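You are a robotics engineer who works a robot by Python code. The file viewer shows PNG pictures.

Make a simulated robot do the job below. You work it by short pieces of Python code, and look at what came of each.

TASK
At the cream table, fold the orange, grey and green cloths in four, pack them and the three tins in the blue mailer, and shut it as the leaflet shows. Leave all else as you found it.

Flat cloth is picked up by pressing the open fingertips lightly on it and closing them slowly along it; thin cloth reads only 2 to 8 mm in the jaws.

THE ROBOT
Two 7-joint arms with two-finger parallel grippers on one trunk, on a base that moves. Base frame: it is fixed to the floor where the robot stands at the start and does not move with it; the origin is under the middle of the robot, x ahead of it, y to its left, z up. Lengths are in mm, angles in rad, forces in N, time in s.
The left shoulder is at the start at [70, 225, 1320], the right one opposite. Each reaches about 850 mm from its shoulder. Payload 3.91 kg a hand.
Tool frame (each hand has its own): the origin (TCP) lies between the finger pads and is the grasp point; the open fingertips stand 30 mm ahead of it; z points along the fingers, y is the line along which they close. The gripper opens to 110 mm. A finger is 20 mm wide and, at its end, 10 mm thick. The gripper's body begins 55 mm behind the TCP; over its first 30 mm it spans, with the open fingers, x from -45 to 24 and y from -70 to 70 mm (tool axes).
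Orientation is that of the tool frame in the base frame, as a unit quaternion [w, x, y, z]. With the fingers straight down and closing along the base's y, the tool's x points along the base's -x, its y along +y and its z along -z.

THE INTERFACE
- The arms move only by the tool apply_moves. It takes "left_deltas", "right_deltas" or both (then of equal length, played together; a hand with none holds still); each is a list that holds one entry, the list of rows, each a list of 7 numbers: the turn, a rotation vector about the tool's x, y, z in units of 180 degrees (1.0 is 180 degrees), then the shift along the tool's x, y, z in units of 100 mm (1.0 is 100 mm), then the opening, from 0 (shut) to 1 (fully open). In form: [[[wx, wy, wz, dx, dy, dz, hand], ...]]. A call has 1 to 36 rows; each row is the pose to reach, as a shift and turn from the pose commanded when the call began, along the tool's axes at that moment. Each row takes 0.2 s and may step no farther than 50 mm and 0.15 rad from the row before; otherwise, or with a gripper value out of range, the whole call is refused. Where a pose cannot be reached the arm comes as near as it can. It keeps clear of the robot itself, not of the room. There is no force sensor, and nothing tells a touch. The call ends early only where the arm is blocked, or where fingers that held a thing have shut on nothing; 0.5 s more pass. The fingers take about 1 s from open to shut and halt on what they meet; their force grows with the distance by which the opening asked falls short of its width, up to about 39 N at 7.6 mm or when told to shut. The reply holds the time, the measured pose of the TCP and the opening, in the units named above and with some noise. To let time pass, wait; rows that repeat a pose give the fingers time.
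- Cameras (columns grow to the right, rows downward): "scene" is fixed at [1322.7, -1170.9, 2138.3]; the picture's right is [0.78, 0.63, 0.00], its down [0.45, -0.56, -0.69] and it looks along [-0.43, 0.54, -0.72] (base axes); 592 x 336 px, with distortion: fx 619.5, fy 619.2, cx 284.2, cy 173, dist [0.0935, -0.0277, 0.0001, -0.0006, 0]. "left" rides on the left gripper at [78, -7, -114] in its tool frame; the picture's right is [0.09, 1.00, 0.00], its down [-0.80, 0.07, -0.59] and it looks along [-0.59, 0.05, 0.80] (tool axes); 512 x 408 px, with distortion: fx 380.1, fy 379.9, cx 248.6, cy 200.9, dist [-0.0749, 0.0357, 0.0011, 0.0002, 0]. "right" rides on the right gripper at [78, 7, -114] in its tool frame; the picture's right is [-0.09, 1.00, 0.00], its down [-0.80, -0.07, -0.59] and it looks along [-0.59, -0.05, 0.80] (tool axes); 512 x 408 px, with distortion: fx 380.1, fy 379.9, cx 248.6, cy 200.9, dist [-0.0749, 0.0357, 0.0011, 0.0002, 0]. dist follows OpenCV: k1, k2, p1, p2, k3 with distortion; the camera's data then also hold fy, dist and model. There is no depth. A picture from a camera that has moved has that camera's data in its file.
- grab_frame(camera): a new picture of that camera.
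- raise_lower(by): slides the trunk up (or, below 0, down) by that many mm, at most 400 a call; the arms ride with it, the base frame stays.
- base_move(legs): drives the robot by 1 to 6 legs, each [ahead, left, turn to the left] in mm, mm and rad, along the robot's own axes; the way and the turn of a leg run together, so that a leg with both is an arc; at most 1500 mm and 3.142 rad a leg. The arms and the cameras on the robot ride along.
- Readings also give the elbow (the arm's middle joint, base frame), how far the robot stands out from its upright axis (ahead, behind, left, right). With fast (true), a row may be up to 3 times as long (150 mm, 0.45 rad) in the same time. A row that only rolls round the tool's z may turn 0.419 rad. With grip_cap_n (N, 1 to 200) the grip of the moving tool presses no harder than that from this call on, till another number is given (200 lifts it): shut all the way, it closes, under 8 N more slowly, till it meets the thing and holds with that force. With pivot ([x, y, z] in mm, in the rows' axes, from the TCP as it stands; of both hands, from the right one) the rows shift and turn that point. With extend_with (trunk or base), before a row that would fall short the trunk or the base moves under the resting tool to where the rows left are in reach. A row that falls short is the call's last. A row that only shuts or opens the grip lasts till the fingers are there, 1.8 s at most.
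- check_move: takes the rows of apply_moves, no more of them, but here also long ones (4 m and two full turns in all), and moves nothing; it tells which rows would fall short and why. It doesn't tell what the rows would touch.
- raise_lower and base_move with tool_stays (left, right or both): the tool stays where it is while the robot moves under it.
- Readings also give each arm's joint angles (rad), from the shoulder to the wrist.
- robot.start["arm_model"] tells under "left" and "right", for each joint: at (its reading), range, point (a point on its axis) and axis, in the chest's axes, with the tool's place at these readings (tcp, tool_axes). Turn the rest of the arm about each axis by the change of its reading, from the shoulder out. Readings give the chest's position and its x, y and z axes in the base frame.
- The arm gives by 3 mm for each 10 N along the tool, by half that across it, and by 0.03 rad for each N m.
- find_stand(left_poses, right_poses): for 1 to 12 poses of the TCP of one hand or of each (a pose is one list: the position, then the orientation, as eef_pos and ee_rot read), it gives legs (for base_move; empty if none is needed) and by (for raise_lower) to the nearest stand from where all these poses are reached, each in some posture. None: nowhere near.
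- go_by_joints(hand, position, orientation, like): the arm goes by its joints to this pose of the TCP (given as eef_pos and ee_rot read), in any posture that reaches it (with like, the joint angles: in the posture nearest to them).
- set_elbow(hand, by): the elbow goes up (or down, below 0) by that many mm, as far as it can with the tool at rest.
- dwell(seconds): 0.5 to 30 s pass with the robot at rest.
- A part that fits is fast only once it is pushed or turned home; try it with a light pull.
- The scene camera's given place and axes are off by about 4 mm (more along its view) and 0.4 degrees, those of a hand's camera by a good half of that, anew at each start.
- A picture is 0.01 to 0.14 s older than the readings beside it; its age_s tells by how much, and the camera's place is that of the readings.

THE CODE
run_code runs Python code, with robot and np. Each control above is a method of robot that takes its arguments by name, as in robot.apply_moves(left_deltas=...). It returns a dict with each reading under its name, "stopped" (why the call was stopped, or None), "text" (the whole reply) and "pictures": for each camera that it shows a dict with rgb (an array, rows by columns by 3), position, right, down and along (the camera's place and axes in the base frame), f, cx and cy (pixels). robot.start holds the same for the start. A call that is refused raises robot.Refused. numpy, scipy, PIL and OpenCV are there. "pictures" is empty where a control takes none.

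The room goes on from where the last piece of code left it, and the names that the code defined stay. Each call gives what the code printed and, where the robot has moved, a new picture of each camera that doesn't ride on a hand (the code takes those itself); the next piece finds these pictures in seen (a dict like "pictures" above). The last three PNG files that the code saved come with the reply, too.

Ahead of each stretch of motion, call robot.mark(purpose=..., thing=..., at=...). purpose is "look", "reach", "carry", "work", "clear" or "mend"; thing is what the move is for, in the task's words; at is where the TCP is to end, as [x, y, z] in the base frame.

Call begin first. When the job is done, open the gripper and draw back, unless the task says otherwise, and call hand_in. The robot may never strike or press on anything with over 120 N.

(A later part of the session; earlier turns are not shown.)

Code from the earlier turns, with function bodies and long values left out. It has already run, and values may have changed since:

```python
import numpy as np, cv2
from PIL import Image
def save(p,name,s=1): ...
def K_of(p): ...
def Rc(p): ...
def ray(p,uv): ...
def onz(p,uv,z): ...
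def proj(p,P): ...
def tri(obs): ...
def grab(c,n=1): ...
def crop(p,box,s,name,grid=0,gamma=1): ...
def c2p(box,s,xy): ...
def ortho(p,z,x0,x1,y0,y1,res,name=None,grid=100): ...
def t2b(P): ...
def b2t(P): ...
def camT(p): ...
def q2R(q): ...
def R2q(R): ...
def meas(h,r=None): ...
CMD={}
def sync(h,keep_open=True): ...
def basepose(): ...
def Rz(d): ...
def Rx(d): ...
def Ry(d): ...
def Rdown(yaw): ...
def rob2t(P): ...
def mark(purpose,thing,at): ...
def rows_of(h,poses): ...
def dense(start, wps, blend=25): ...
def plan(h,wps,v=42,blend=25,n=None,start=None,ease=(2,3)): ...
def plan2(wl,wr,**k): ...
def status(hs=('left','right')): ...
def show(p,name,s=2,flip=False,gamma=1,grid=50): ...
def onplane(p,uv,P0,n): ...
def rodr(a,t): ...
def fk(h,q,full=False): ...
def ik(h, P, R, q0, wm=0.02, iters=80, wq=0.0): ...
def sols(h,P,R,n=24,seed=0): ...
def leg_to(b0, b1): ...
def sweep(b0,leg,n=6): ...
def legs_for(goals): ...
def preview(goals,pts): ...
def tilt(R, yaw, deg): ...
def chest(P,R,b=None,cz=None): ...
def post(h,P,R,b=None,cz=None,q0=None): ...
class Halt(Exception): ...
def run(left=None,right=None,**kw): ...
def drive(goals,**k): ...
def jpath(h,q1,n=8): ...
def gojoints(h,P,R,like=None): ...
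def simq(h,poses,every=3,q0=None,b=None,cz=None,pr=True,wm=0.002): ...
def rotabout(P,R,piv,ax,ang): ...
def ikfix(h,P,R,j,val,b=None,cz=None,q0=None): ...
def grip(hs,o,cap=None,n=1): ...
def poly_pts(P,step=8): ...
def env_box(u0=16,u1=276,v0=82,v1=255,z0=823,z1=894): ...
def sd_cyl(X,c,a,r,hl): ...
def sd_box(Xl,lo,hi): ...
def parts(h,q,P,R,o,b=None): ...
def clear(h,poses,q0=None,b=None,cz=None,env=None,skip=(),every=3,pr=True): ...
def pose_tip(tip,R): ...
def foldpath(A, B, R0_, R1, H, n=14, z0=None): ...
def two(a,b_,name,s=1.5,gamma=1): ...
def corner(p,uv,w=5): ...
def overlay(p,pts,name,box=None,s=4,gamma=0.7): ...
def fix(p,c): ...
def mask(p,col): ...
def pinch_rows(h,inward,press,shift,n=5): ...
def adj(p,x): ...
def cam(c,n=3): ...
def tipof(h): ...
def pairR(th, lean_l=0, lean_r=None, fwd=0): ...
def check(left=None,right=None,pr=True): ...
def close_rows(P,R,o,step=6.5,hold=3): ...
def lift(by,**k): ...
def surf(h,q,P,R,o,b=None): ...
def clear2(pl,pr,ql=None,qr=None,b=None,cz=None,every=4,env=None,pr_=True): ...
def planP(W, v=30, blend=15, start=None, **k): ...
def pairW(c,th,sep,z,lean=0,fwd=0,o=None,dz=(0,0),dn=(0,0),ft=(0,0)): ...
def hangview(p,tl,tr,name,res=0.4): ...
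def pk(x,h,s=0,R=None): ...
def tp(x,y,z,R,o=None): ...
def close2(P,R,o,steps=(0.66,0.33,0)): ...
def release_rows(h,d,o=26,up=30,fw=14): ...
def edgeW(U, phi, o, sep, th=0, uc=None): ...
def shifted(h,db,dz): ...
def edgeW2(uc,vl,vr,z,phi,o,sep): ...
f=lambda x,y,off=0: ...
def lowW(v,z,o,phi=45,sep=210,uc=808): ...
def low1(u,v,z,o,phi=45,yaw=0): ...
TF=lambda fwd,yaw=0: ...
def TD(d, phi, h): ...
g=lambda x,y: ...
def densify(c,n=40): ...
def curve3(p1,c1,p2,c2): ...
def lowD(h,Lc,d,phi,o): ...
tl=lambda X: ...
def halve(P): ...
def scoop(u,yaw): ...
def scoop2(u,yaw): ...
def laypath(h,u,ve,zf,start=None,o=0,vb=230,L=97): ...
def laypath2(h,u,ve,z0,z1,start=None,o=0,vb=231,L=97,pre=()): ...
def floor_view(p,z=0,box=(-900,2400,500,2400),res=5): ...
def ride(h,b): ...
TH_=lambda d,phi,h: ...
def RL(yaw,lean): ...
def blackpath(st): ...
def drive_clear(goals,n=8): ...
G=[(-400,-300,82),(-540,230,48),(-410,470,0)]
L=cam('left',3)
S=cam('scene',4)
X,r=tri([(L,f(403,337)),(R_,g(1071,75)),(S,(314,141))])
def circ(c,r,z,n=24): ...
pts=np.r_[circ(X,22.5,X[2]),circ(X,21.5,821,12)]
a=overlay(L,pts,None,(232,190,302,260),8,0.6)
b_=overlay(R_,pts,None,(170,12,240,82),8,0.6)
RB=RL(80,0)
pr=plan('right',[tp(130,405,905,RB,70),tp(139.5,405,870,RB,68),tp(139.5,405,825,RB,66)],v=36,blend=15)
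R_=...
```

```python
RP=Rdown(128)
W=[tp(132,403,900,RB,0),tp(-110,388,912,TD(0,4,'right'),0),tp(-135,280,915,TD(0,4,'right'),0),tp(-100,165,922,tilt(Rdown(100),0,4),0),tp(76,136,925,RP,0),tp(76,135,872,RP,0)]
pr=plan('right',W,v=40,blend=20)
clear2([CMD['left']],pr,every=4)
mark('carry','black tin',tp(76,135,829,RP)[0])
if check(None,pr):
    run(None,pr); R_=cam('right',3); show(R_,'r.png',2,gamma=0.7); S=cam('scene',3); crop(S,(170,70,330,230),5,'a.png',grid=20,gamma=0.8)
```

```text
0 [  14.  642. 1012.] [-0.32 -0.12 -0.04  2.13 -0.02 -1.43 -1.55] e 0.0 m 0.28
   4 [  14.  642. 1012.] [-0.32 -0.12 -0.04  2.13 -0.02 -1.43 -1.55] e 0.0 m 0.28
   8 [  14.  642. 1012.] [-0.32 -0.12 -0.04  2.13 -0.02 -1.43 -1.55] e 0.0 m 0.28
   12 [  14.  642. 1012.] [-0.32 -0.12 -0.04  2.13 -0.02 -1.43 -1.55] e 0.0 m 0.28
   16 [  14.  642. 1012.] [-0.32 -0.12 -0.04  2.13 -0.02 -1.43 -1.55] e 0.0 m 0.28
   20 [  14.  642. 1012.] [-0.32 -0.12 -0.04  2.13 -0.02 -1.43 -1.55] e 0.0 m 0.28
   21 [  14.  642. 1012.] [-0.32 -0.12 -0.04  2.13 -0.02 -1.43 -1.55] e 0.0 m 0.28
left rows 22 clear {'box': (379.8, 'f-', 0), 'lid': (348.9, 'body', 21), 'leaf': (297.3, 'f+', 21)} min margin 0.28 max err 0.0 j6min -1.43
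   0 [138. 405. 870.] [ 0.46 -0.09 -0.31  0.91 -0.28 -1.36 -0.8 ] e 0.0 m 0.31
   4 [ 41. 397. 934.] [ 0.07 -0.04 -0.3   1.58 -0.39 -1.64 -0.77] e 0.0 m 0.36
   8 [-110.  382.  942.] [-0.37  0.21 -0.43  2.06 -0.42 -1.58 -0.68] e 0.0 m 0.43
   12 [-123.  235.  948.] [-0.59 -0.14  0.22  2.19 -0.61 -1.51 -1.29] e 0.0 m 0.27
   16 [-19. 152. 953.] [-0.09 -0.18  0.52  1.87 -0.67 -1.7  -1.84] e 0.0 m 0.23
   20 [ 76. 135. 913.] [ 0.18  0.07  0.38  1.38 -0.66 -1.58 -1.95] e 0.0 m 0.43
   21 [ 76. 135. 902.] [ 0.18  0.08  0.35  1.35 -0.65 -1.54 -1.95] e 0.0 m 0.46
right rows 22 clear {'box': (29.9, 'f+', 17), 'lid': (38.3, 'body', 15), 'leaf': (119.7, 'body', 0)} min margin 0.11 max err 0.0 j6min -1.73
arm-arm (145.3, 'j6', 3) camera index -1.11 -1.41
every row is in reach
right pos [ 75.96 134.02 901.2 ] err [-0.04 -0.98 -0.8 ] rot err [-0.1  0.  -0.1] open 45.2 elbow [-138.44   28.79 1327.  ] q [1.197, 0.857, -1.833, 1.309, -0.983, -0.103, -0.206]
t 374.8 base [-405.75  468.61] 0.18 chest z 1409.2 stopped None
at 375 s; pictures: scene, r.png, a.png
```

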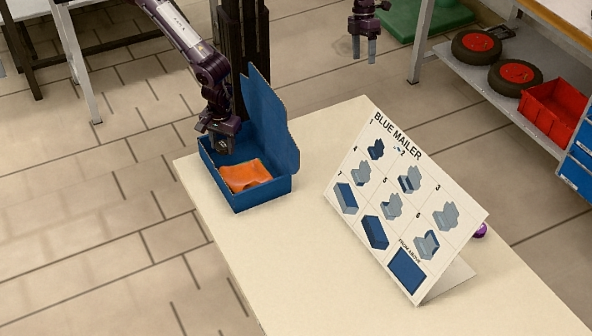

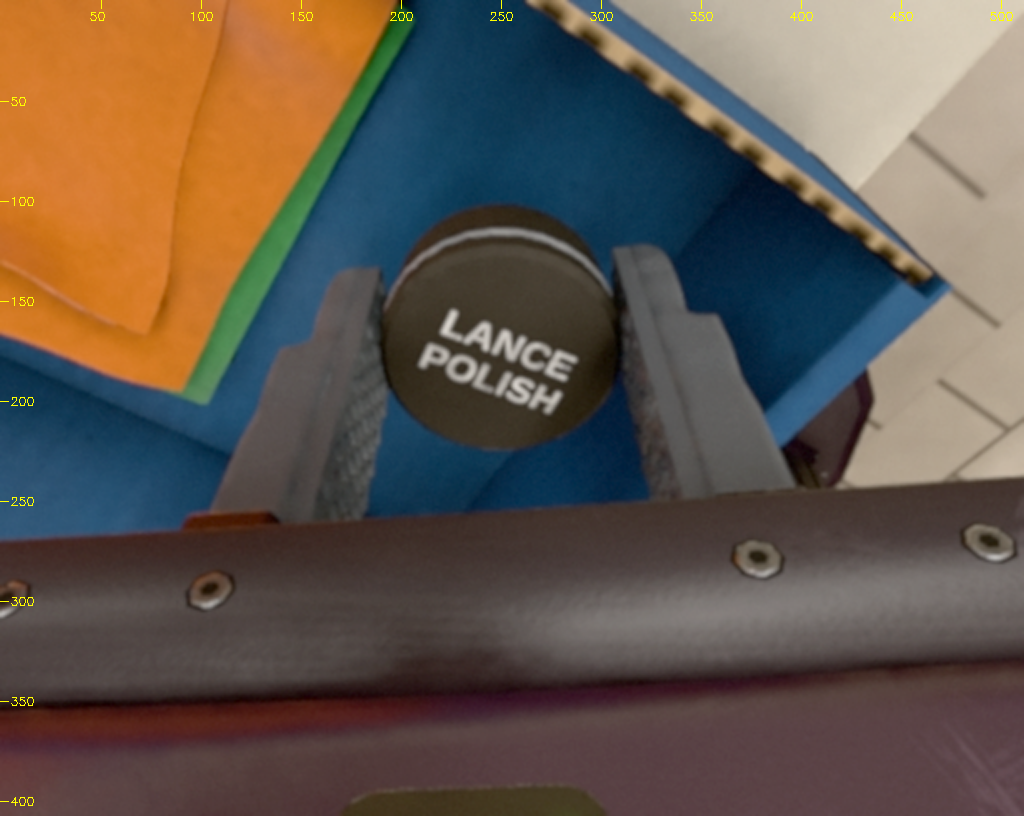

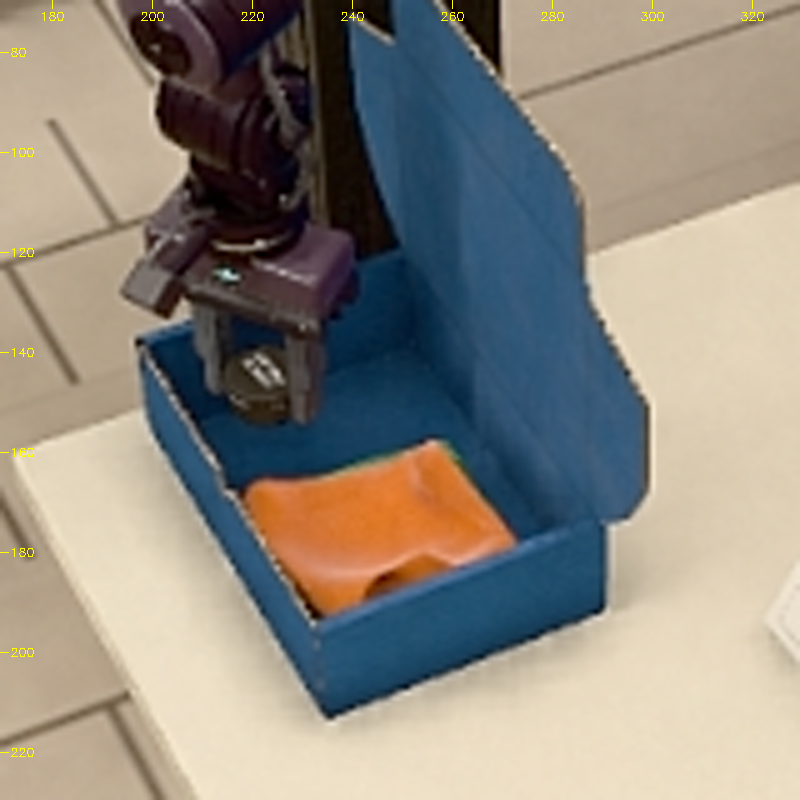

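```python
print('corner',onz(R_,(462,141),896),'green edge',onz(R_,(150,95),838))
p1=plan('right',[tp(77,134,828.5,RP,0)],v=18)
p2=[tp(77,134,828.5,RP,55)]
p3=plan('right',[tp(77,134,935,RP,55),tp(-20,135,950,tilt(Rdown(115),0,10),60),tp(-120,175,965,tilt(Rdown(100),0,20),70)],v=40,blend=20,start=p2[-1])
clear2([CMD['left']],p1+p2+p3,every=3)
if check(None,p1+p2+p3):
    run(None,p1); R1_=cam('right',2); show(R1_,'r.png',1.5,gamma=0.7)
```

```text
corner [ 22.64  78.13 896.  ] green edge [123.17 149.62 838.  ]
   0 [  14.  642. 1012.] [-0.32 -0.12 -0.04  2.13 -0.02 -1.43 -1.55] e 0.0 m 0.28
   3 [  14.  642. 1012.] [-0.32 -0.12 -0.04  2.13 -0.02 -1.43 -1.55] e 0.0 m 0.28
   6 [  14.  642. 1012.] [-0.32 -0.12 -0.04  2.13 -0.02 -1.43 -1.55] e 0.0 m 0.28
   9 [  14.  642. 1012.] [-0.32 -0.12 -0.04  2.13 -0.02 -1.43 -1.55] e 0.0 m 0.28
   12 [  14.  642. 1012.] [-0.32 -0.12 -0.04  2.13 -0.02 -1.43 -1.55] e 0.0 m 0.28
   15 [  14.  642. 1012.] [-0.32 -0.12 -0.04  2.13 -0.02 -1.43 -1.55] e 0.0 m 0.28
left rows 16 clear {'box': (379.8, 'f-', 0), 'lid': (348.9, 'body', 15), 'leaf': (297.3, 'f+', 15)} min margin 0.28 max err 0.0 j6min -1.43
   0 [ 76. 135. 896.] [ 1.18  0.84 -1.84  1.25 -0.96 -0.08 -0.23] e 0.0 m 0.5
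   3 [ 77. 134. 863.] [ 1.12  0.77 -1.85  1.14 -0.9  -0.06 -0.26] e 0.0 m 0.57
   6 [ 77. 134. 874.] [ 1.14  0.79 -1.84  1.18 -0.92 -0.07 -0.26] e 0.0 m 0.54
   9 [ 50. 134. 969.] [ 1.28  1.06 -1.78  1.6  -1.07 -0.17 -0.09] e 0.0 m 0.4
   12 [-67. 151. 985.] [ 1.15  1.47 -1.83  2.16 -0.77 -0.51  0.15] e 0.0 m 0.35
   15 [-130.  175.  993.] [ 0.99  1.63 -1.93  2.38 -0.39 -0.72  0.07] e 0.0 m 0.13
right rows 16 clear {'box': (19.3, 'f+', 7), 'lid': (49.3, 'body', 12), 'leaf': (272.1, 'f-', 5)} min margin 0.13 max err 0.0 j6min -0.72
arm-arm (375.6, 'body', 15) camera index -1.11 -0.72
every row is in reach
right pos [ 76.71 134.8  858.6 ] err [-0.29  0.8   0.1 ] rot err [-0.1  0.1 -0.1] open 45.2 elbow [-130.51   47.71 1304.  ] q [1.114, 0.771, -1.847, 1.164, -0.899, -0.079, -0.248]
t 376.8 base [-405.75  468.61] 0.18 chest z 1409.2 stopped None
at 377 s; pictures: scene, r.png
```

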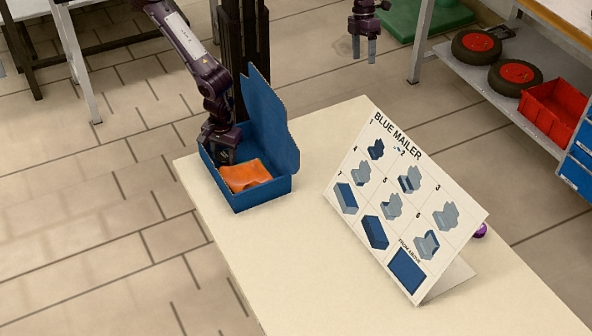

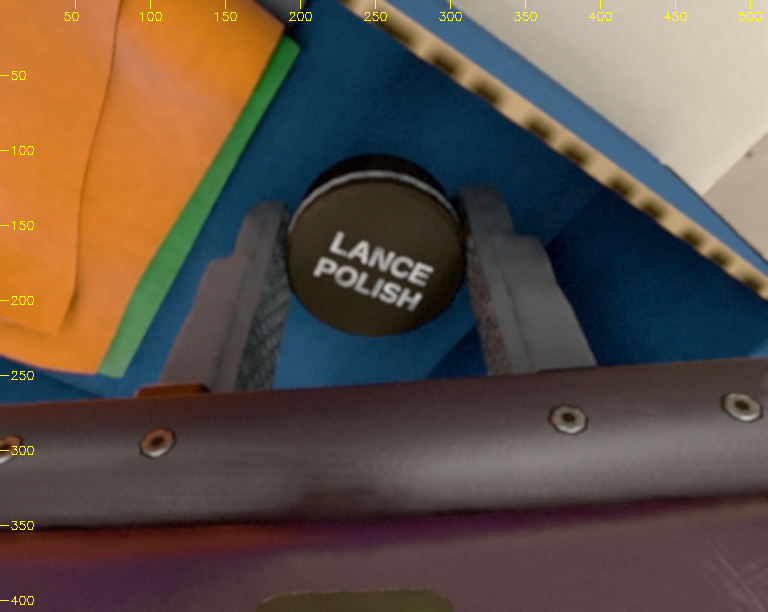

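```python
p3=plan('right',[tp(77,134,935,RP,55),tp(-20,135,950,tilt(Rdown(112),0,10),60),tp(-118,200,950,tilt(Rdown(95),0,15),70)],v=40,blend=20,start=p2[-1])
clear2([CMD['left']],p2+p3,pr_=False)
mark('clear','black tin',p3[-1][0])
if check(None,p2+p3):
    run(None,p2); run(None,p3)
    S=cam('scene',3); crop(S,(170,70,330,230),5,'a.png',grid=20,gamma=0.8)
    G=[(-440,1100,0)]; r=drive_clear(G,12)
```

```text
left rows 12 clear {'box': (379.8, 'f-', 0), 'lid': (348.9, 'body', 11), 'leaf': (297.3, 'f+', 11)} min margin 0.28 max err 0.0 j6min -1.43
right rows 12 clear {'box': (19.3, 'f+', 2), 'lid': (36.9, 'body', 8), 'leaf': (272.1, 'f-', 0)} min margin 0.19 max err 0.0 j6min -0.74
arm-arm (353.0, 'body', 11) camera index -1.11 -0.65
every row is in reach
right pos [ 76.91 134.34 858.5 ] err [-0.09  0.34  0.  ] rot err [-0.1  0.3 -0.1] open 55.1 elbow [-130.51   47.71 1304.  ] q [1.114, 0.771, -1.845, 1.161, -0.901, -0.077, -0.25]
t 377.3 base [-405.75  468.61] 0.18 chest z 1409.2 stopped None
right pos [-124.98  201.01  977.9 ] err [ 0.79  1.01 -1.08] rot err [ 0.   0.2 -0.2] open 69.2 elbow [-286.27  -52.06 1372.  ] q [0.974, 1.436, -1.824, 2.337, -0.665, -0.763, 0.45]
t 380.7 base [-405.75  468.61] 0.18 chest z 1409.2 stopped None
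closest ([-409.0, 521.0, 0.0], (42, 'right', 'f-', 'lid'))
at 381 s; pictures: scene, a.png
```

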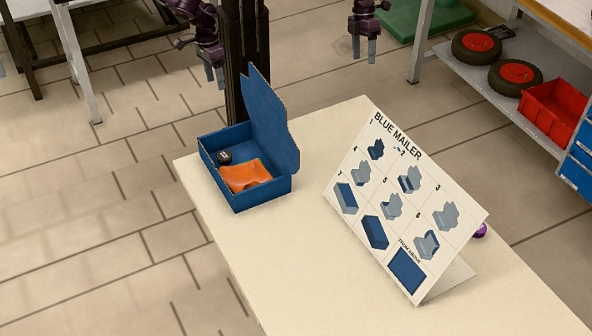

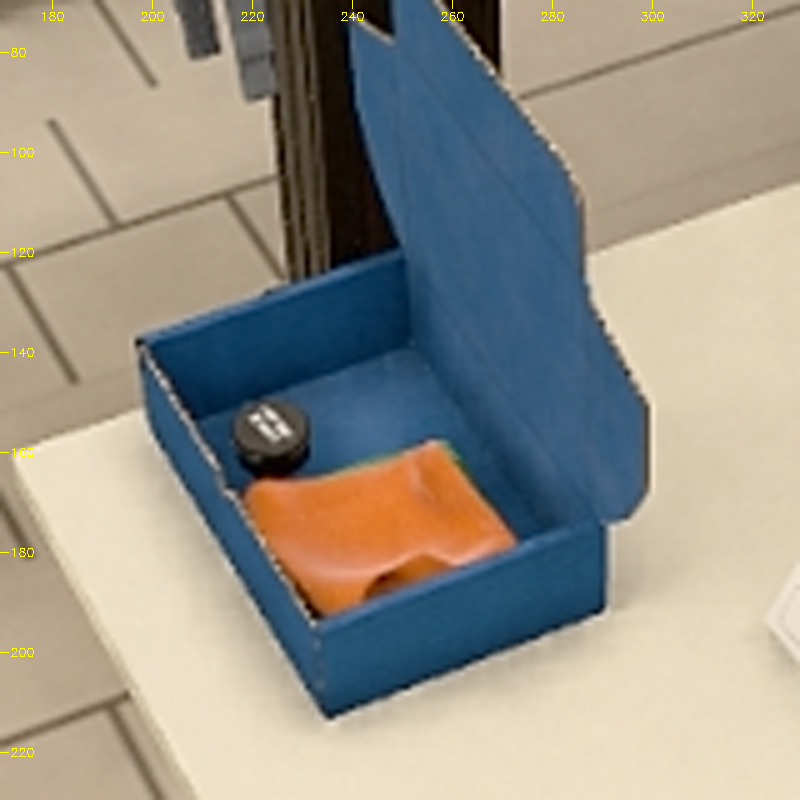

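```python
G=[(-470,800,0),(-380,1110,0)]; r=drive_clear(G,8)
mark('reach','purple and red tins',ride('right',G[-1])[0])
drive(G)
L=cam('left',3); R_=cam('right',3); two(L,R_,'lr.png',gamma=0.8)
Image.fromarray(np.vstack([ortho(L,0,-400,2000,500,1900,3,None,200),ortho(R_,0,-400,2000,500,1900,3,None,200)])).save('f.png')
```

```text
closest ([-414.0, 510.0, 0.0], (49, 'right', 'f-', 'lid'))
left pos [  44.04 1283.08 1012.2 ] err [0. 0. 0.] rot err [0. 0. 0.] open 70.7 elbow [-383.23 1290.57 1123.  ] q [-0.337, -0.145, -0.019, 2.147, -0.031, -1.431, -1.567]
right pos [-97.09 843.77 978.5 ] err [0. 0. 0.] rot err [0. 0. 0.] open 69.2 elbow [-259.42  589.57 1372.  ] q [0.972, 1.436, -1.824, 2.339, -0.663, -0.764, 0.449]
t 385.2 base [-375.56 1111.85] -0.22 chest z 1409.2 stopped None
at 385 s; pictures: scene, lr.png, f.png
```

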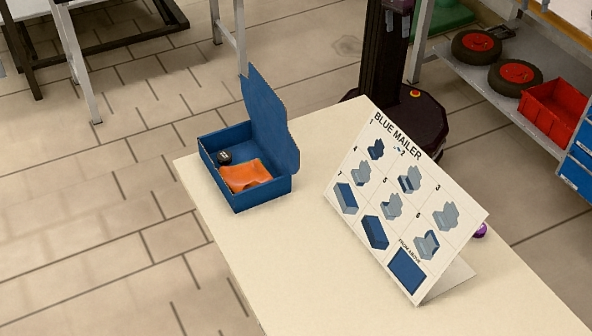

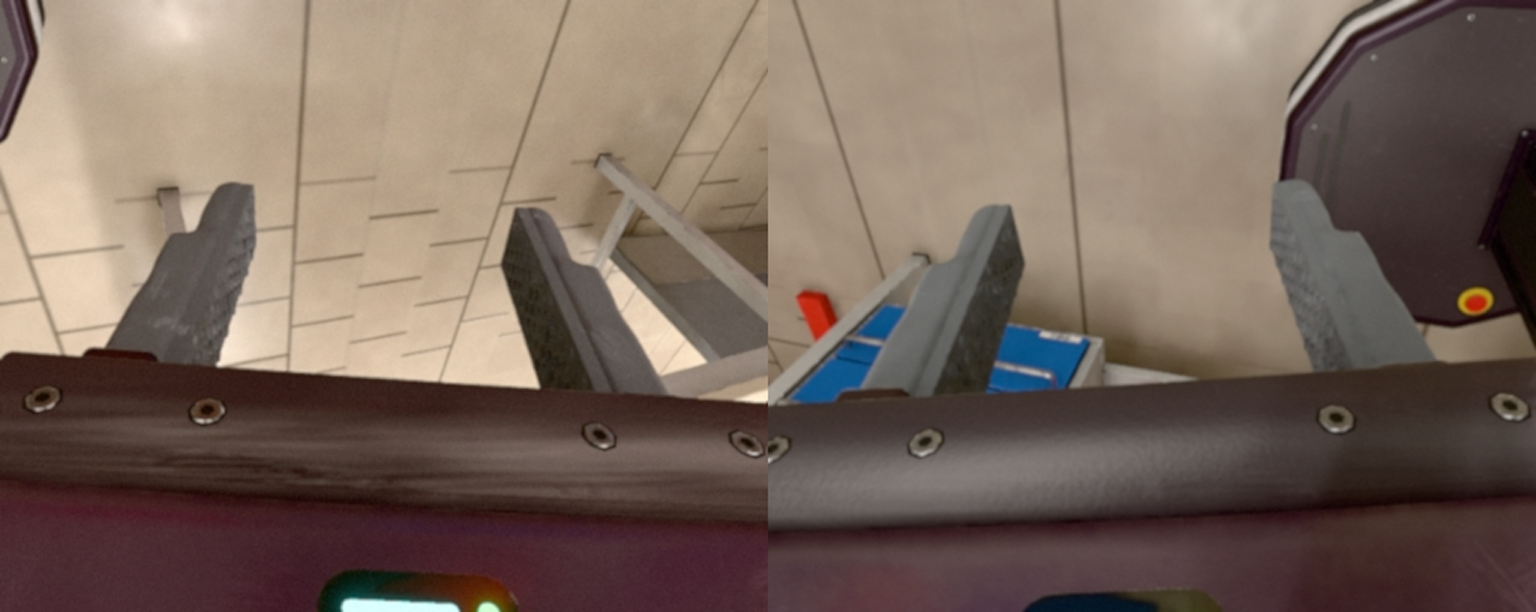

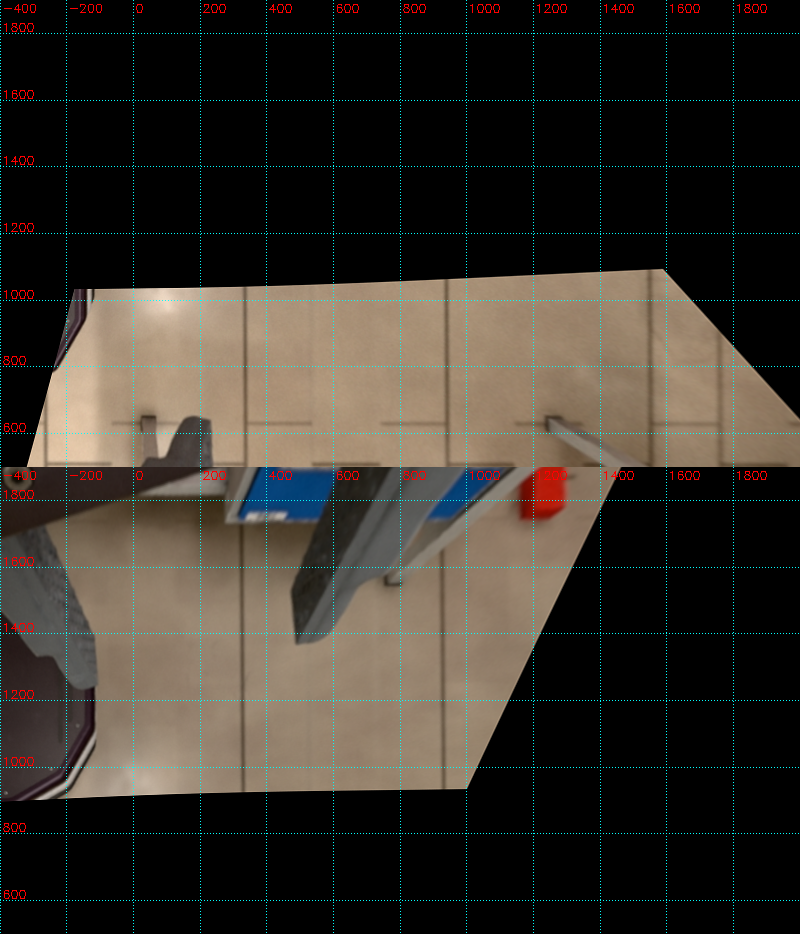

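```python
G=[(200,1100,-35),(820,1035,-90)]; r=drive_clear(G,8)
if min(x[1][0] for x in r)>60:
    mark('reach','purple and red tins',ride('left',G[-1])[0])
    drive(G)
    L=cam('left',3); R_=cam('right',3); two(L,R_,'lr.png',gamma=0.8); S=cam('scene',3)
```

```text
closest ([200.0, 1100.0, -35.0], (192, 'right', 'cam', 'leaf'))
left pos [1001.24  625.04 1012.3 ] err [0. 0. 0.] rot err [0. 0. 0.] open 70.7 elbow [1001.79 1052.37 1123.  ] q [-0.337, -0.145, -0.021, 2.147, -0.031, -1.431, -1.566]
right pos [559.74 757.62 978.2 ] err [0. 0. 0.] rot err [0. 0. 0.] open 69.2 elbow [ 303.35  915.56 1372.  ] q [0.974, 1.435, -1.824, 2.339, -0.665, -0.764, 0.45]
t 392.7 base [ 820.12 1038.1 ] -88.97 chest z 1409.2 stopped None
at 393 s; pictures: scene, lr.png
```

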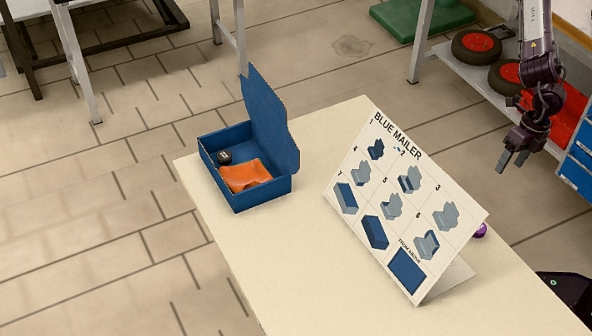

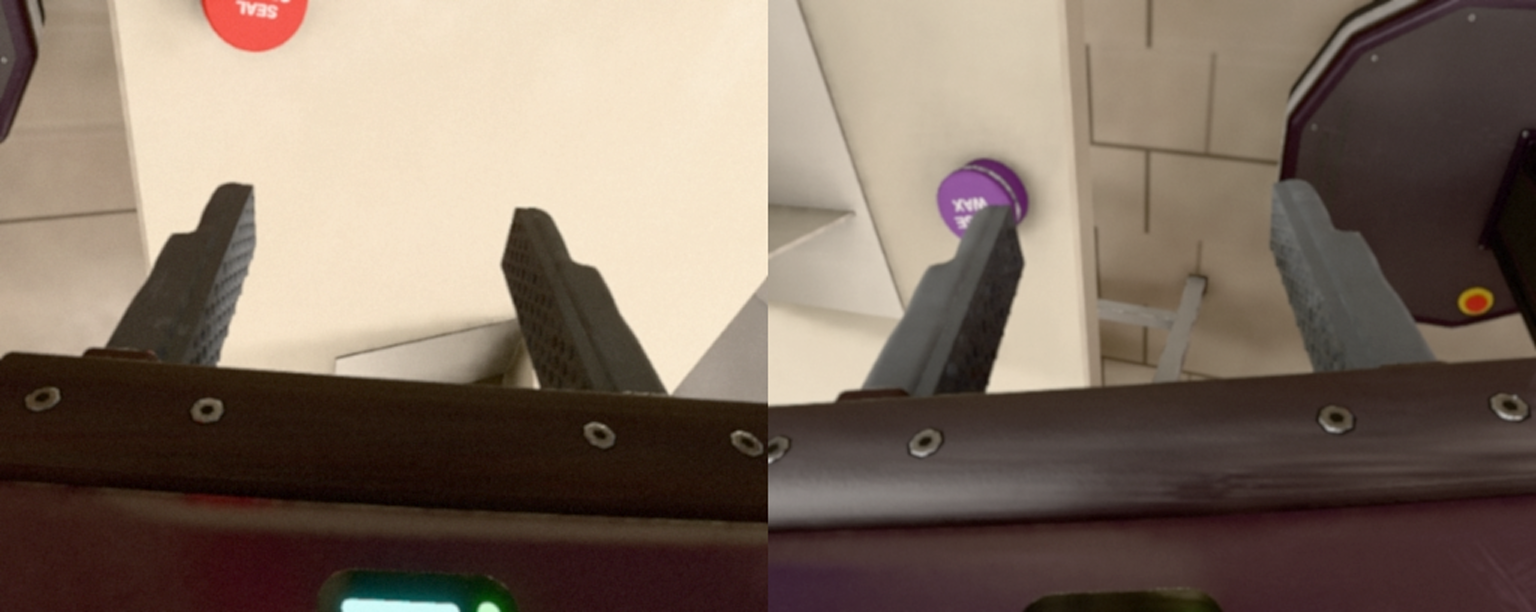

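```python
Lf,Rf=L,R_
print('red',onz(L,f(256,2),845),'purple',onz(R_,g(975,203),845),tri([(R_,g(975,203)),(S,(479,228))]))
print('plate edge',onz(R_,g(797,0),822),onz(R_,g(903,313),822))
red=onz(L,f(256,2),845); pur=onz(R_,g(975,203),845)
RRED=RL(-90,10); RPUR=Rdown(0)
pl,pr=plan2([tp(red[0],red[1]+8,890,RRED,72)],[tp(pur[0]-4,pur[1]+8,890,RPUR,72)],v=38)
clear2(pl,pr,every=4)
mark('reach','purple and red tins',pl[-1][0])
if check(pl,pr):
    run(pl,pr); L=cam('left',3); R_=cam('right',3); two(L,R_,'lr.png',gamma=0.8)
```

```text
red [1014.62  619.7   845.  ] purple [620.84 629.23 845.  ] (array([626.65, 628.67, 840.39]), array([3.9, 3.9]))
plate edge [527.89 529.3  822.  ] [731.87 539.36 822.  ]
   0 [1002.  625. 1009.] [-0.34 -0.11 -0.06  2.13  0.01 -1.42 -1.51] e 0.0 m 0.29
   4 [1006.  628.  980.] [-0.31  0.02 -0.19  2.05  0.3  -1.4  -1.12] e 0.0 m 0.43
   8 [1010.  630.  948.] [-0.25  0.04 -0.26  1.93  0.56 -1.41 -0.79] e 0.0 m 0.45
   12 [1014.  633.  922.] [-0.2  -0.01 -0.24  1.82  0.72 -1.42 -0.55] e 0.0 m 0.39
   13 [1015.  633.  920.] [-0.2  -0.02 -0.24  1.81  0.73 -1.42 -0.53] e 0.0 m 0.38
left rows 14 clear {'box': (770.5, 'body', 10), 'lid': (722.5, 'body', 10), 'leaf': (253.5, 'body', 10)} min margin 0.29 max err 0.0 j6min -1.42
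   0 [562. 754. 976.] [ 0.97  1.42 -1.82  2.31 -0.69 -0.75  0.47] e 0.0 m 0.2
   4 [580. 715. 958.] [ 1.01  1.2  -1.74  2.14 -0.92 -0.64  0.69] e 0.0 m 0.37
   8 [599. 675. 938.] [ 1.04  1.01 -1.7   1.93 -1.04 -0.51  0.79] e 0.0 m 0.43
   12 [615. 640. 921.] [ 1.07  0.85 -1.7   1.72 -1.1  -0.39  0.81] e 0.0 m 0.37
   13 [617. 637. 920.] [ 1.08  0.84 -1.7   1.7  -1.1  -0.38  0.81] e 0.0 m 0.37
right rows 14 clear {'box': (459.6, 'cam', 13), 'lid': (419.2, 'cam', 13), 'leaf': (73.9, 'f-', 13)} min margin 0.2 max err 0.0 j6min -0.75
arm-arm (268.6, 'j6', 13) camera index -1.28 -0.63
every row is in reach
left pos [1014.06  633.34  919.6 ] err [-0.57  0.43  0.06] rot err [-0.3 -0.1 -0.2] open 70.7 elbow [1032.53 1015.77 1112.  ] q [-0.204, -0.031, -0.222, 1.82, 0.726, -1.408, -0.546]
right pos [617.02 637.99 920.3 ] err [0.18 0.77 0.3 ] rot err [ 0.1 -0.3  0.1] open 72.3 elbow [ 389.98  776.8  1301.  ] q [1.052, 0.84, -1.658, 1.707, -1.124, -0.398, 0.805]
t 395.7 base [ 820.25 1038.05] -88.97 chest z 1409.2 stopped None
at 396 s; pictures: scene, lr.png
```

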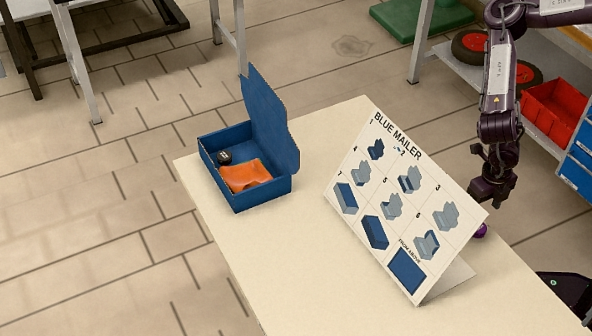

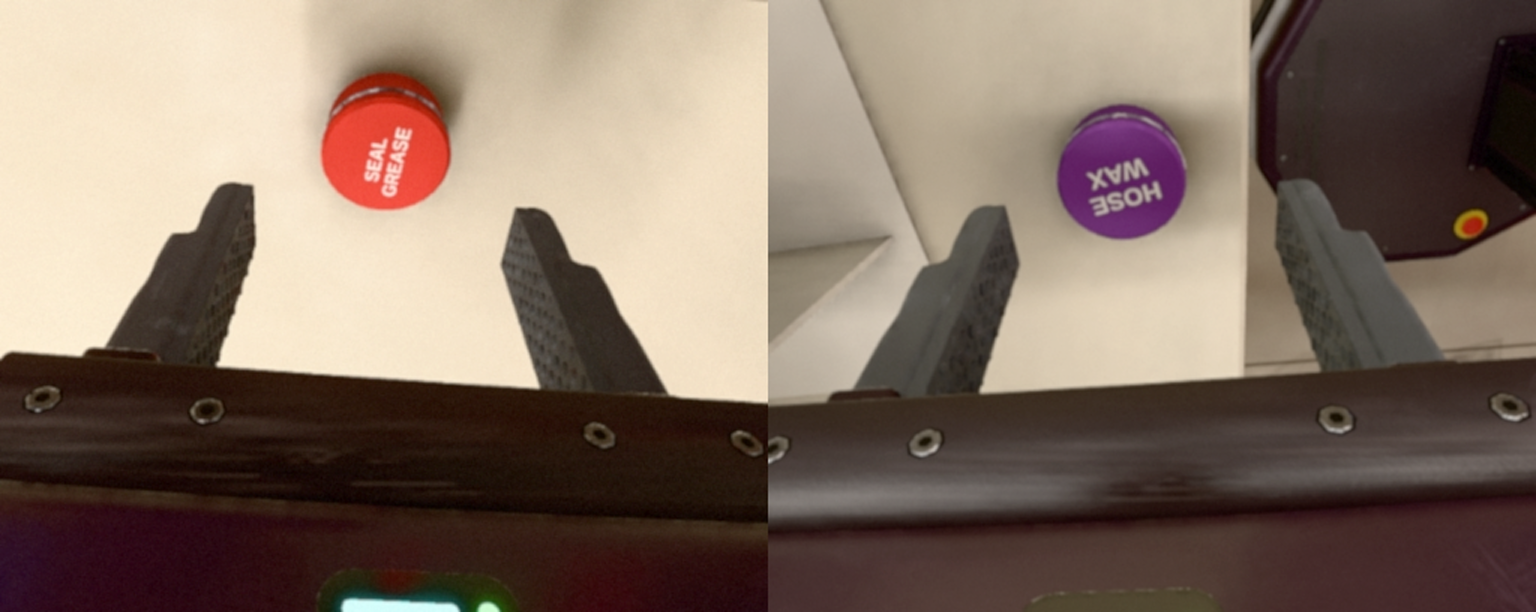

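```python
for z in (841,845,849):
    print(z,'red',np.round(onz(L,f(386,156),z),1),np.round(onz(Lf,f(256,0),z),1),'dia',round(np.linalg.norm(onz(L,f(321,152),z)-onz(L,f(451,158),z)),1),'| purple',np.round(onz(R_,g(1122,182),z),1),np.round(onz(Rf,g(976,203),z),1),'dia',round(np.linalg.norm(onz(R_,g(1058,183),z)-onz(R_,g(1186,180),z)),1))
print('text red',tri([(L,f(374,162)),(Lf,f(258,11))]),'text purple',tri([(R_,g(1117,173)),(Rf,g(970,204))]))
red=onz(L,f(386,156),845); pur=onz(R_,g(1122,182),845)
a=overlay(L,np.r_[circ(red,22.7,845),circ(red,21.5,820.5,12)],None,(205,40,310,145),5,0.8); b_=overlay(R_,np.r_[circ(pur,22.7,845),circ(pur,21.5,820.5,12)],None,(185,60,290,165),5,0.8); Image.fromarray(np.hstack([a,b_])).save('z.png')
```

```text
841 red [1016.3  618.9  841. ] [1014.3  618.8  841. ] dia 46.4 | purple [626.5 628.5 841. ] [623.1 627.3 841. ] dia 46.8
845 red [1016.1  621.4  845. ] [1015.4  619.7  845. ] dia 45.4 | purple [624.7 628.8 845. ] [620.8 629.8 845. ] dia 45.9
849 red [1015.8  623.9  849. ] [1016.6  620.6  849. ] dia 44.3 | purple [622.8 629.1 849. ] [618.5 632.4 849. ] dia 44.9
text red (array([1011.79,  619.38,  846.69]), array([0.4, 0.4])) text purple (array([620.17, 627.69, 847.52]), array([0.2, 0.2]))
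at 396 s; pictures: z.png
```

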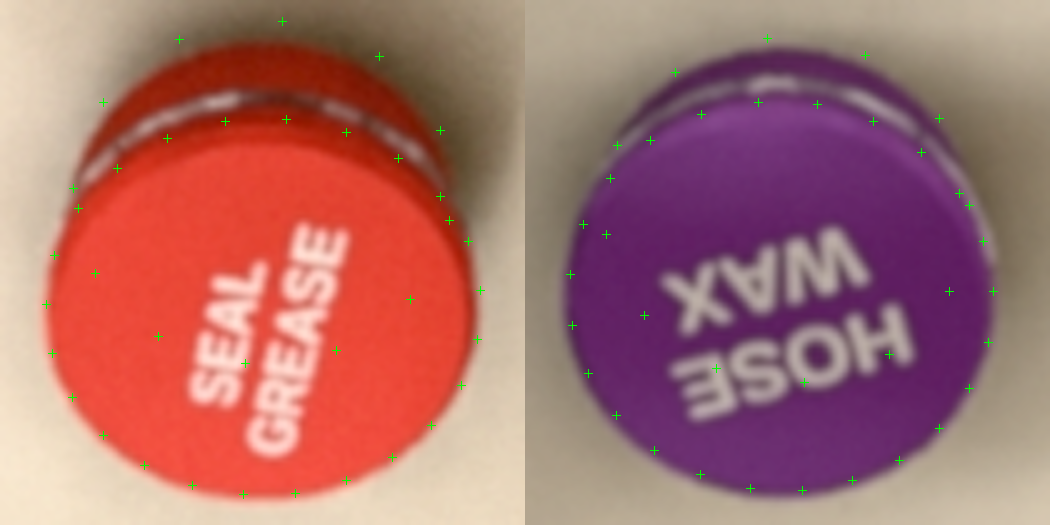

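```python
pl,pr=plan2([tp(1016,621,852,RRED,68),tp(1016,617.5,826.5,RRED,66)],[tp(626,629,852,RPUR,68),tp(626,628.7,825,RPUR,66)],v=28,blend=10)
clear2(pl,pr,pr_=False)
mark('reach','purple and red tins',pl[-1][0])
if check(pl,pr):
    run(pl,pr); grip(['left','right'],0,cap=16)
    L=cam('left',2); R_=cam('right',2); two(L,R_,'lr0.png',gamma=0.8)
    if all(42<meas(h)[2]<48 for h in CMD):
        pl,pr=plan2([tp(1010,620,880,RRED,0),tp(945,635,950,tilt(RRED,-90,6),0)],[tp(628,631,880,RPUR,0),tp(660,645,950,tilt(RPUR,-90,6),0)],v=36,blend=20)
        clear2(pl,pr,every=8); mark('carry','purple and red tins',pl[-1][0])
        if check(pl,pr):
            run(pl,pr); L=cam('left',2); R_=cam('right',2); two(L,R_,'lr.png',gamma=0.8)
            G=[(-300,1100,-80),(-560,600,-25),(-560,0,45),(-300,-335,90),(147,-325,90)]
            r=drive_clear(G,5); print(legs_for(G))
```

```text
left rows 5 clear {'box': (764.7, 'body', 4), 'lid': (722.4, 'body', 4), 'leaf': (246.3, 'body', 4)} min margin 0.24 max err 0.0 j6min -1.39
right rows 5 clear {'box': (444.4, 'cam', 4), 'lid': (397.9, 'j5', 4), 'leaf': (47.4, 'f-', 4)} min margin 0.37 max err 0.0 j6min -0.39
arm-arm (262.1, 'j6', 2) camera index -1.24 -0.14
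every row is in reach
left pos [1017.14  623.1   856.  ] err [ 1.14  0.39 -0.04] rot err [ 0.  -0.  -0.3] open 66.8 elbow [ 995.83 1004.72 1114.  ] q [-0.173, -0.166, -0.054, 1.609, 0.517, -1.22, -0.517]
right pos [626.27 628.66 855.6 ] err [ 0.27 -0.04  0.6 ] rot err [-0.2 -0.2  0.1] open 66.3 elbow [ 419.08  765.77 1272.  ] q [0.979, 0.71, -1.724, 1.487, -0.967, -0.394, 0.702]
t 397.9 base [ 820.25 1038.05] -88.97 chest z 1408.8 stopped None
left pos [1017.08  622.74  856.5 ] err [1.08 0.04 0.46] rot err [ 0.1 -0.1 -0.2] open 45.5 elbow [ 996.24 1003.81 1114.  ] q [-0.171, -0.162, -0.058, 1.607, 0.52, -1.223, -0.515]
right pos [625.42 628.83 855.6 ] err [-0.58  0.13  0.6 ] rot err [ 0.  -0.2  0.1] open 46.3 elbow [ 418.67  766.68 1273.  ] q [0.977, 0.712, -1.723, 1.485, -0.967, -0.389, 0.696]
t 399.7 base [ 820.25 1038.05] -88.97 chest z 1408.9 stopped None
   0 [1015.  623.  868.] [-0.18 -0.14 -0.11  1.64  0.55 -1.26 -0.49] e 0.0 m 0.27
   6 [945. 643. 979.] [-0.11  0.25 -0.66  1.98  0.86 -1.51 -0.18] e 0.0 m 0.5
left rows 7 clear {'box': (730.0, 'body', 6), 'lid': (674.1, 'body', 6), 'leaf': (200.6, 'body', 6)} min margin 0.27 max err 0.0 j6min -1.51
   0 [626. 629. 866.] [ 0.99  0.73 -1.72  1.51 -0.99 -0.39  0.71] e 0.0 m 0.48
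   6 [660. 648. 980.] [ 1.17  0.83 -1.68  1.93 -1.22 -0.49  1.06] e 0.0 m 0.25
right rows 7 clear {'box': (446.6, 'cam', 0), 'lid': (401.1, 'j5', 0), 'leaf': (54.6, 'j5', 0)} min margin 0.25 max err 0.0 j6min -0.49
arm-arm (167.6, 'j6', 6) camera index -1.49 -0.17
every row is in reach
left pos [946.37 642.88 979.6 ] err [ 1.37 -0.39  0.76] rot err [ 0.3  0.1 -0.1] open 45.5 elbow [1107.18  991.26 1115.  ] q [-0.11, 0.243, -0.644, 1.993, 0.894, -1.515, -0.229]
right pos [660.28 648.59 980.6 ] err [0.28 0.46 0.76] rot err [-0.  -0.3  0.1] open 46.3 elbow [ 393.59  766.36 1315.  ] q [1.133, 0.826, -1.632, 1.941, -1.244, -0.504, 1.054]
t 401.5 base [ 820.25 1038.05] -88.97 chest z 1408.8 stopped None
closest ([147.0, -325.0, 90.0], (54, 'left', 'f+', 'box'))
[[-169.51586239565512, -1110.2410375863394, 0.1565261253722614], [247.80401685138256, -530.7988760816995, 0.9599310885968813], [-110.96233599272806, -629.2986787778708, 1.2217304763960306], [-215.49815416278588, -378.04964910088773, 0.7853981633974483], [10.0000000000001, -447.0, 0.0]]
at 402 s; pictures: scene, lr0.png, lr.png
```

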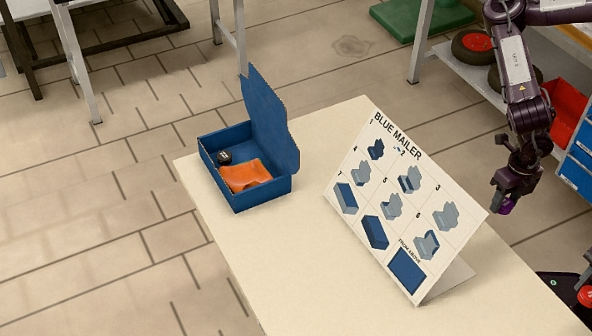

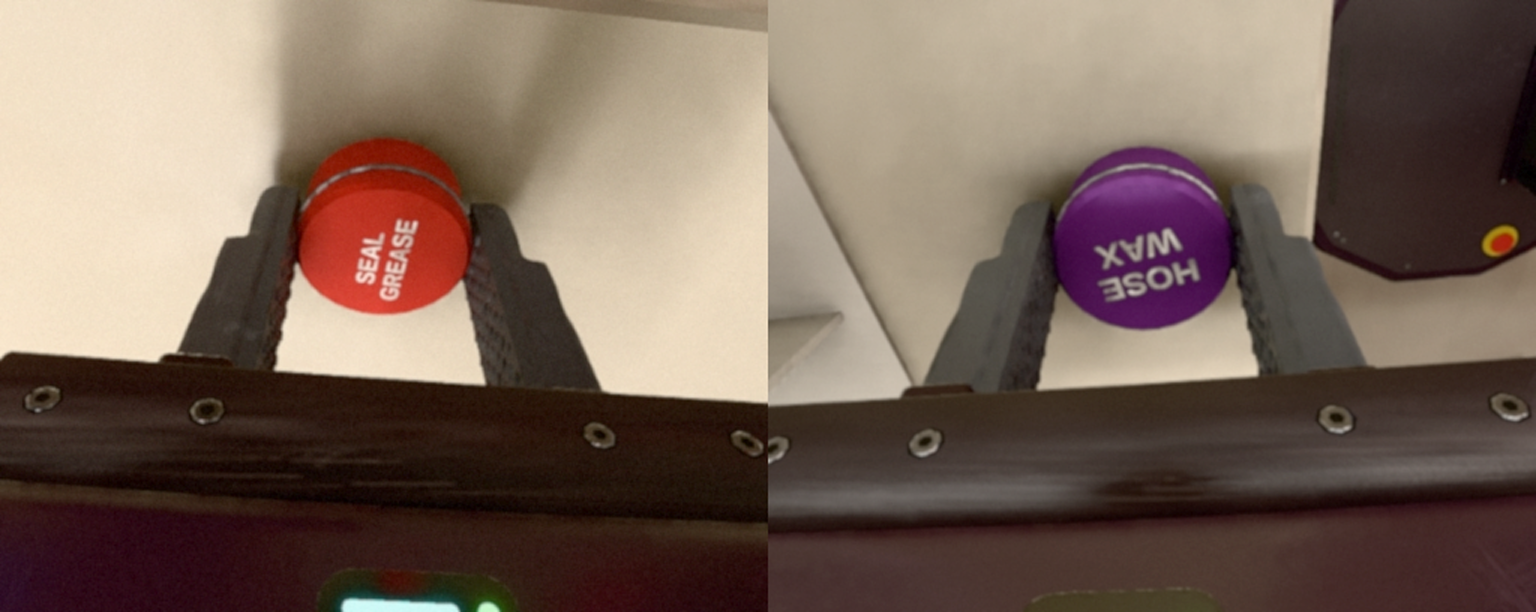

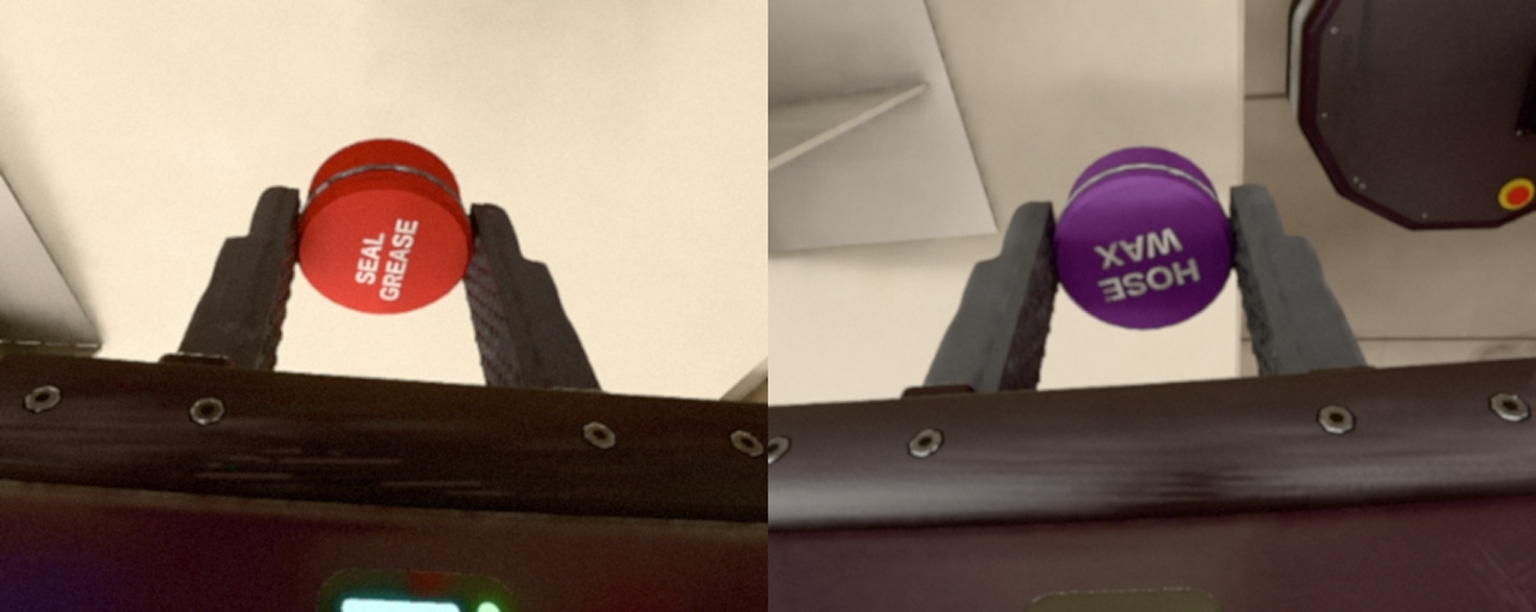

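```python
print(sorted([(x[1],x[0]) for x in r if x[1][3]!='box'])[:3])
mark('carry','purple and red tins',ride('left',G[-1])[0])
drive(G)
L=cam('left',3); R_=cam('right',3); two(L,R_,'lr.png',gamma=0.8); S=cam('scene',3); show(S,'s.png',2)
```

```text
[((121, 'right', 'body', 'lid'), [-560.0, 0.0, 45.0]), ((133, 'right', 'body', 'lid'), [-531.0, -82.0, 54.0]), ((139, 'right', 'body', 'leaf'), [597.0, 1064.0, -87.0])]
left pos [ 23.5   63.01 978.9 ] err [0. 0. 0.] rot err [0. 0. 0.] open 45.5 elbow [-150.5  -280.45 1115.  ] q [-0.113, 0.248, -0.651, 1.995, 0.895, -1.504, -0.223]
right pos [309.3   49.16 979.9 ] err [0. 0. 0.] rot err [0. 0. 0.] open 46.3 elbow [ 570.3   -76.43 1315.  ] q [1.133, 0.822, -1.634, 1.937, -1.248, -0.506, 1.056]
t 419.7 base [ 134.3  -339.06] 88.99 chest z 1408.8 stopped None
at 420 s; pictures: scene, lr.png, s.png
```

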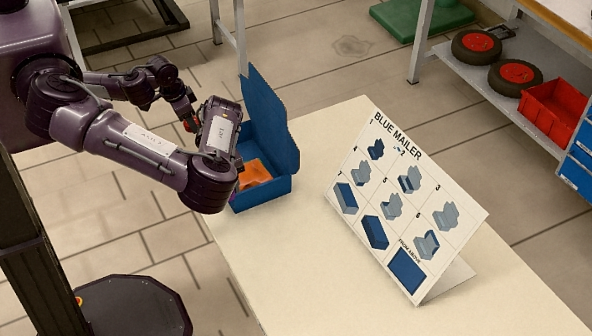

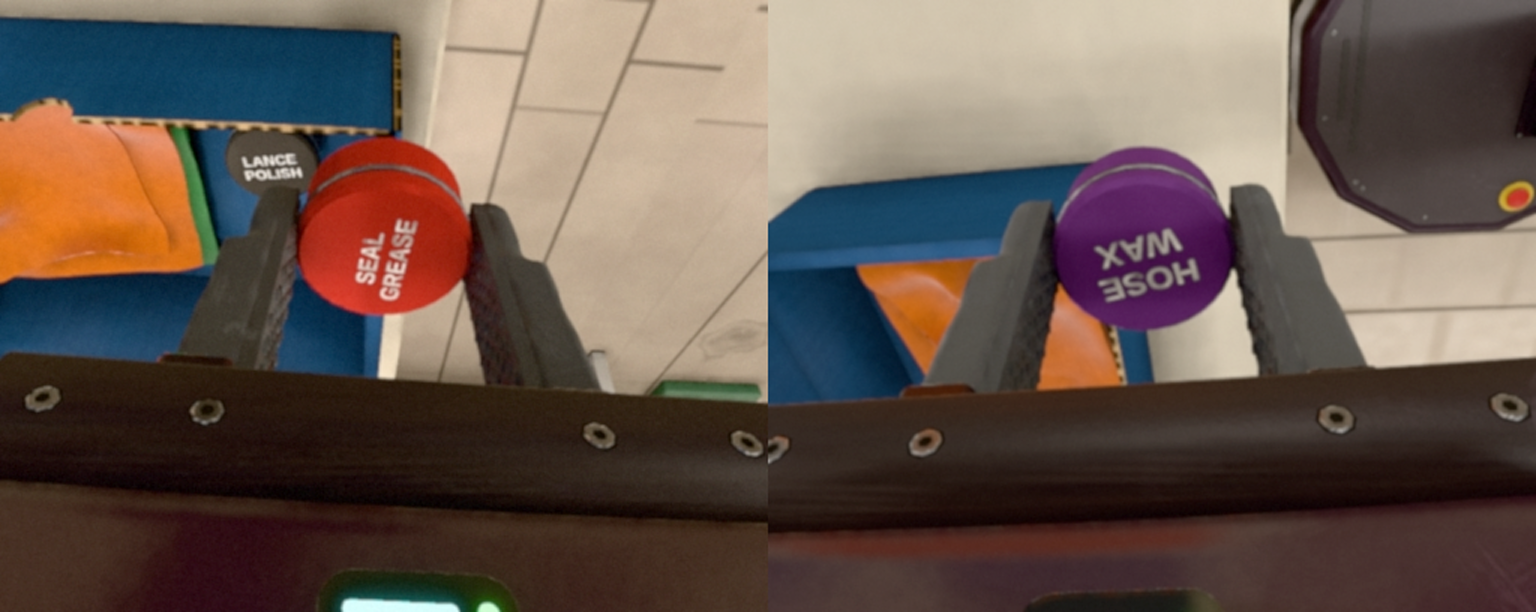

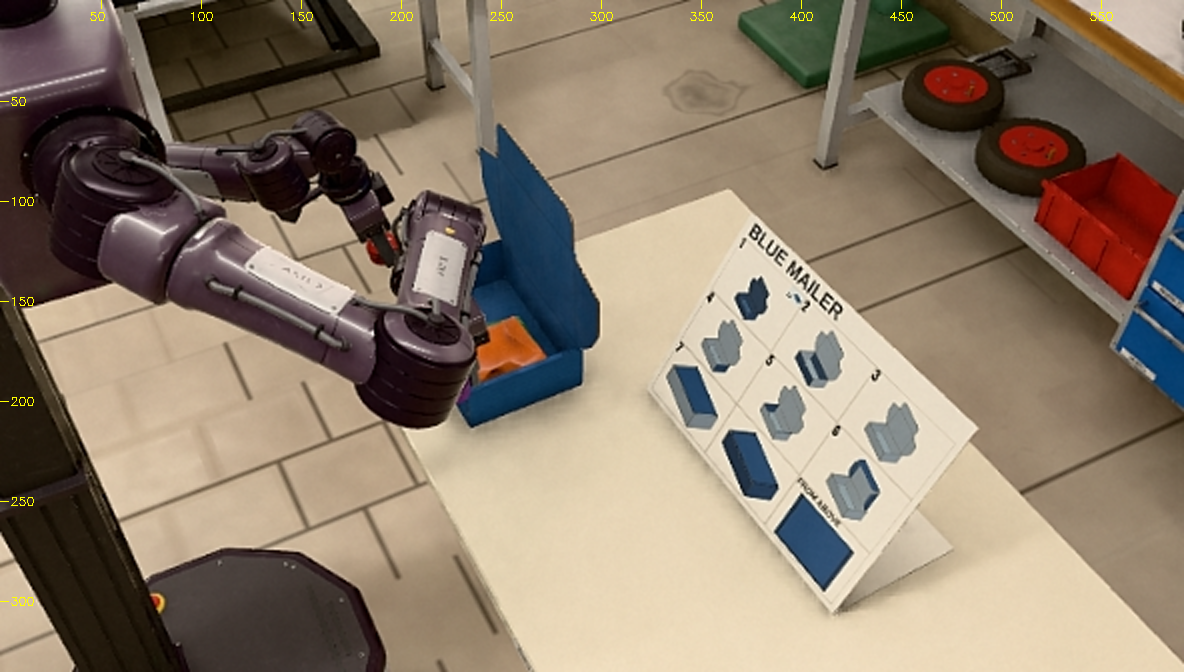

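```python
print('corner top',onz(L,f(398,133),896),'black',onz(L,f(271,163),848),'green corner',onz(L,f(218,262),838),onz(L,f(188,130),840),'left wall inner top',onz(L,f(365,350),896),onz(L,f(380,350),896))
RR=RL(90,10)
pl=plan('left',[tp(70,170,935,RL(90,14),0),tp(74,197,905,RR,0),tp(74,199,830.5,RR,0)],v=30,blend=15)
clear2(pl,[CMD['right']],every=3); check(pl)
```

```text
corner top [ 18.89  78.44 896.  ] black [ 75.39 134.31 848.  ] green corner [116.93 221.1  838.  ] [115.31 123.27 840.  ] left wall inner top [ 24.84 221.67 896.  ] [ 16.6  220.93 896.  ]
   0 [ 28.  73. 977.] [-0.06  0.22 -0.66  1.93  0.88 -1.52 -0.2 ] e 0.0 m 0.49
   3 [ 62. 145. 967.] [ 0.13  0.02 -0.59  1.63  0.78 -1.5  -0.18] e 0.0 m 0.43
   6 [ 74. 192. 909.] [ 0.26 -0.17 -0.38  1.23  0.6  -1.34 -0.17] e 0.0 m 0.23
   9 [ 74. 194. 860.] [ 0.27 -0.2  -0.3   1.07  0.47 -1.19 -0.1 ] e 0.0 m 0.2
left rows 10 clear {'box': (17.1, 'body', 9), 'lid': (25.5, 'body', 9), 'leaf': (237.8, 'body', 9)} min margin 0.2 max err 0.0 j6min -1.52
   0 [309.  49. 980.] [ 1.14  0.83 -1.65  1.92 -1.23 -0.49  1.03] e 0.0 m 0.24
   3 [309.  49. 980.] [ 1.17  0.83 -1.69  1.92 -1.21 -0.47  1.04] e 0.0 m 0.26
   6 [309.  49. 980.] [ 1.2   0.82 -1.72  1.92 -1.19 -0.46  1.05] e 0.0 m 0.27
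   9 [309.  49. 980.] [ 1.23  0.82 -1.75  1.93 -1.18 -0.45  1.06] e 0.0 m 0.29
right rows 10 clear {'box': (64.3, 'f-', 9), 'lid': (158.0, 'body', 9), 'leaf': (292.7, 'f-', 0)} min margin 0.24 max err 0.0 j6min -0.49
arm-arm (121.0, 'j6', 4) camera index -1.5 -0.17
every row is in reach
at 420 s; pictures: scene
```

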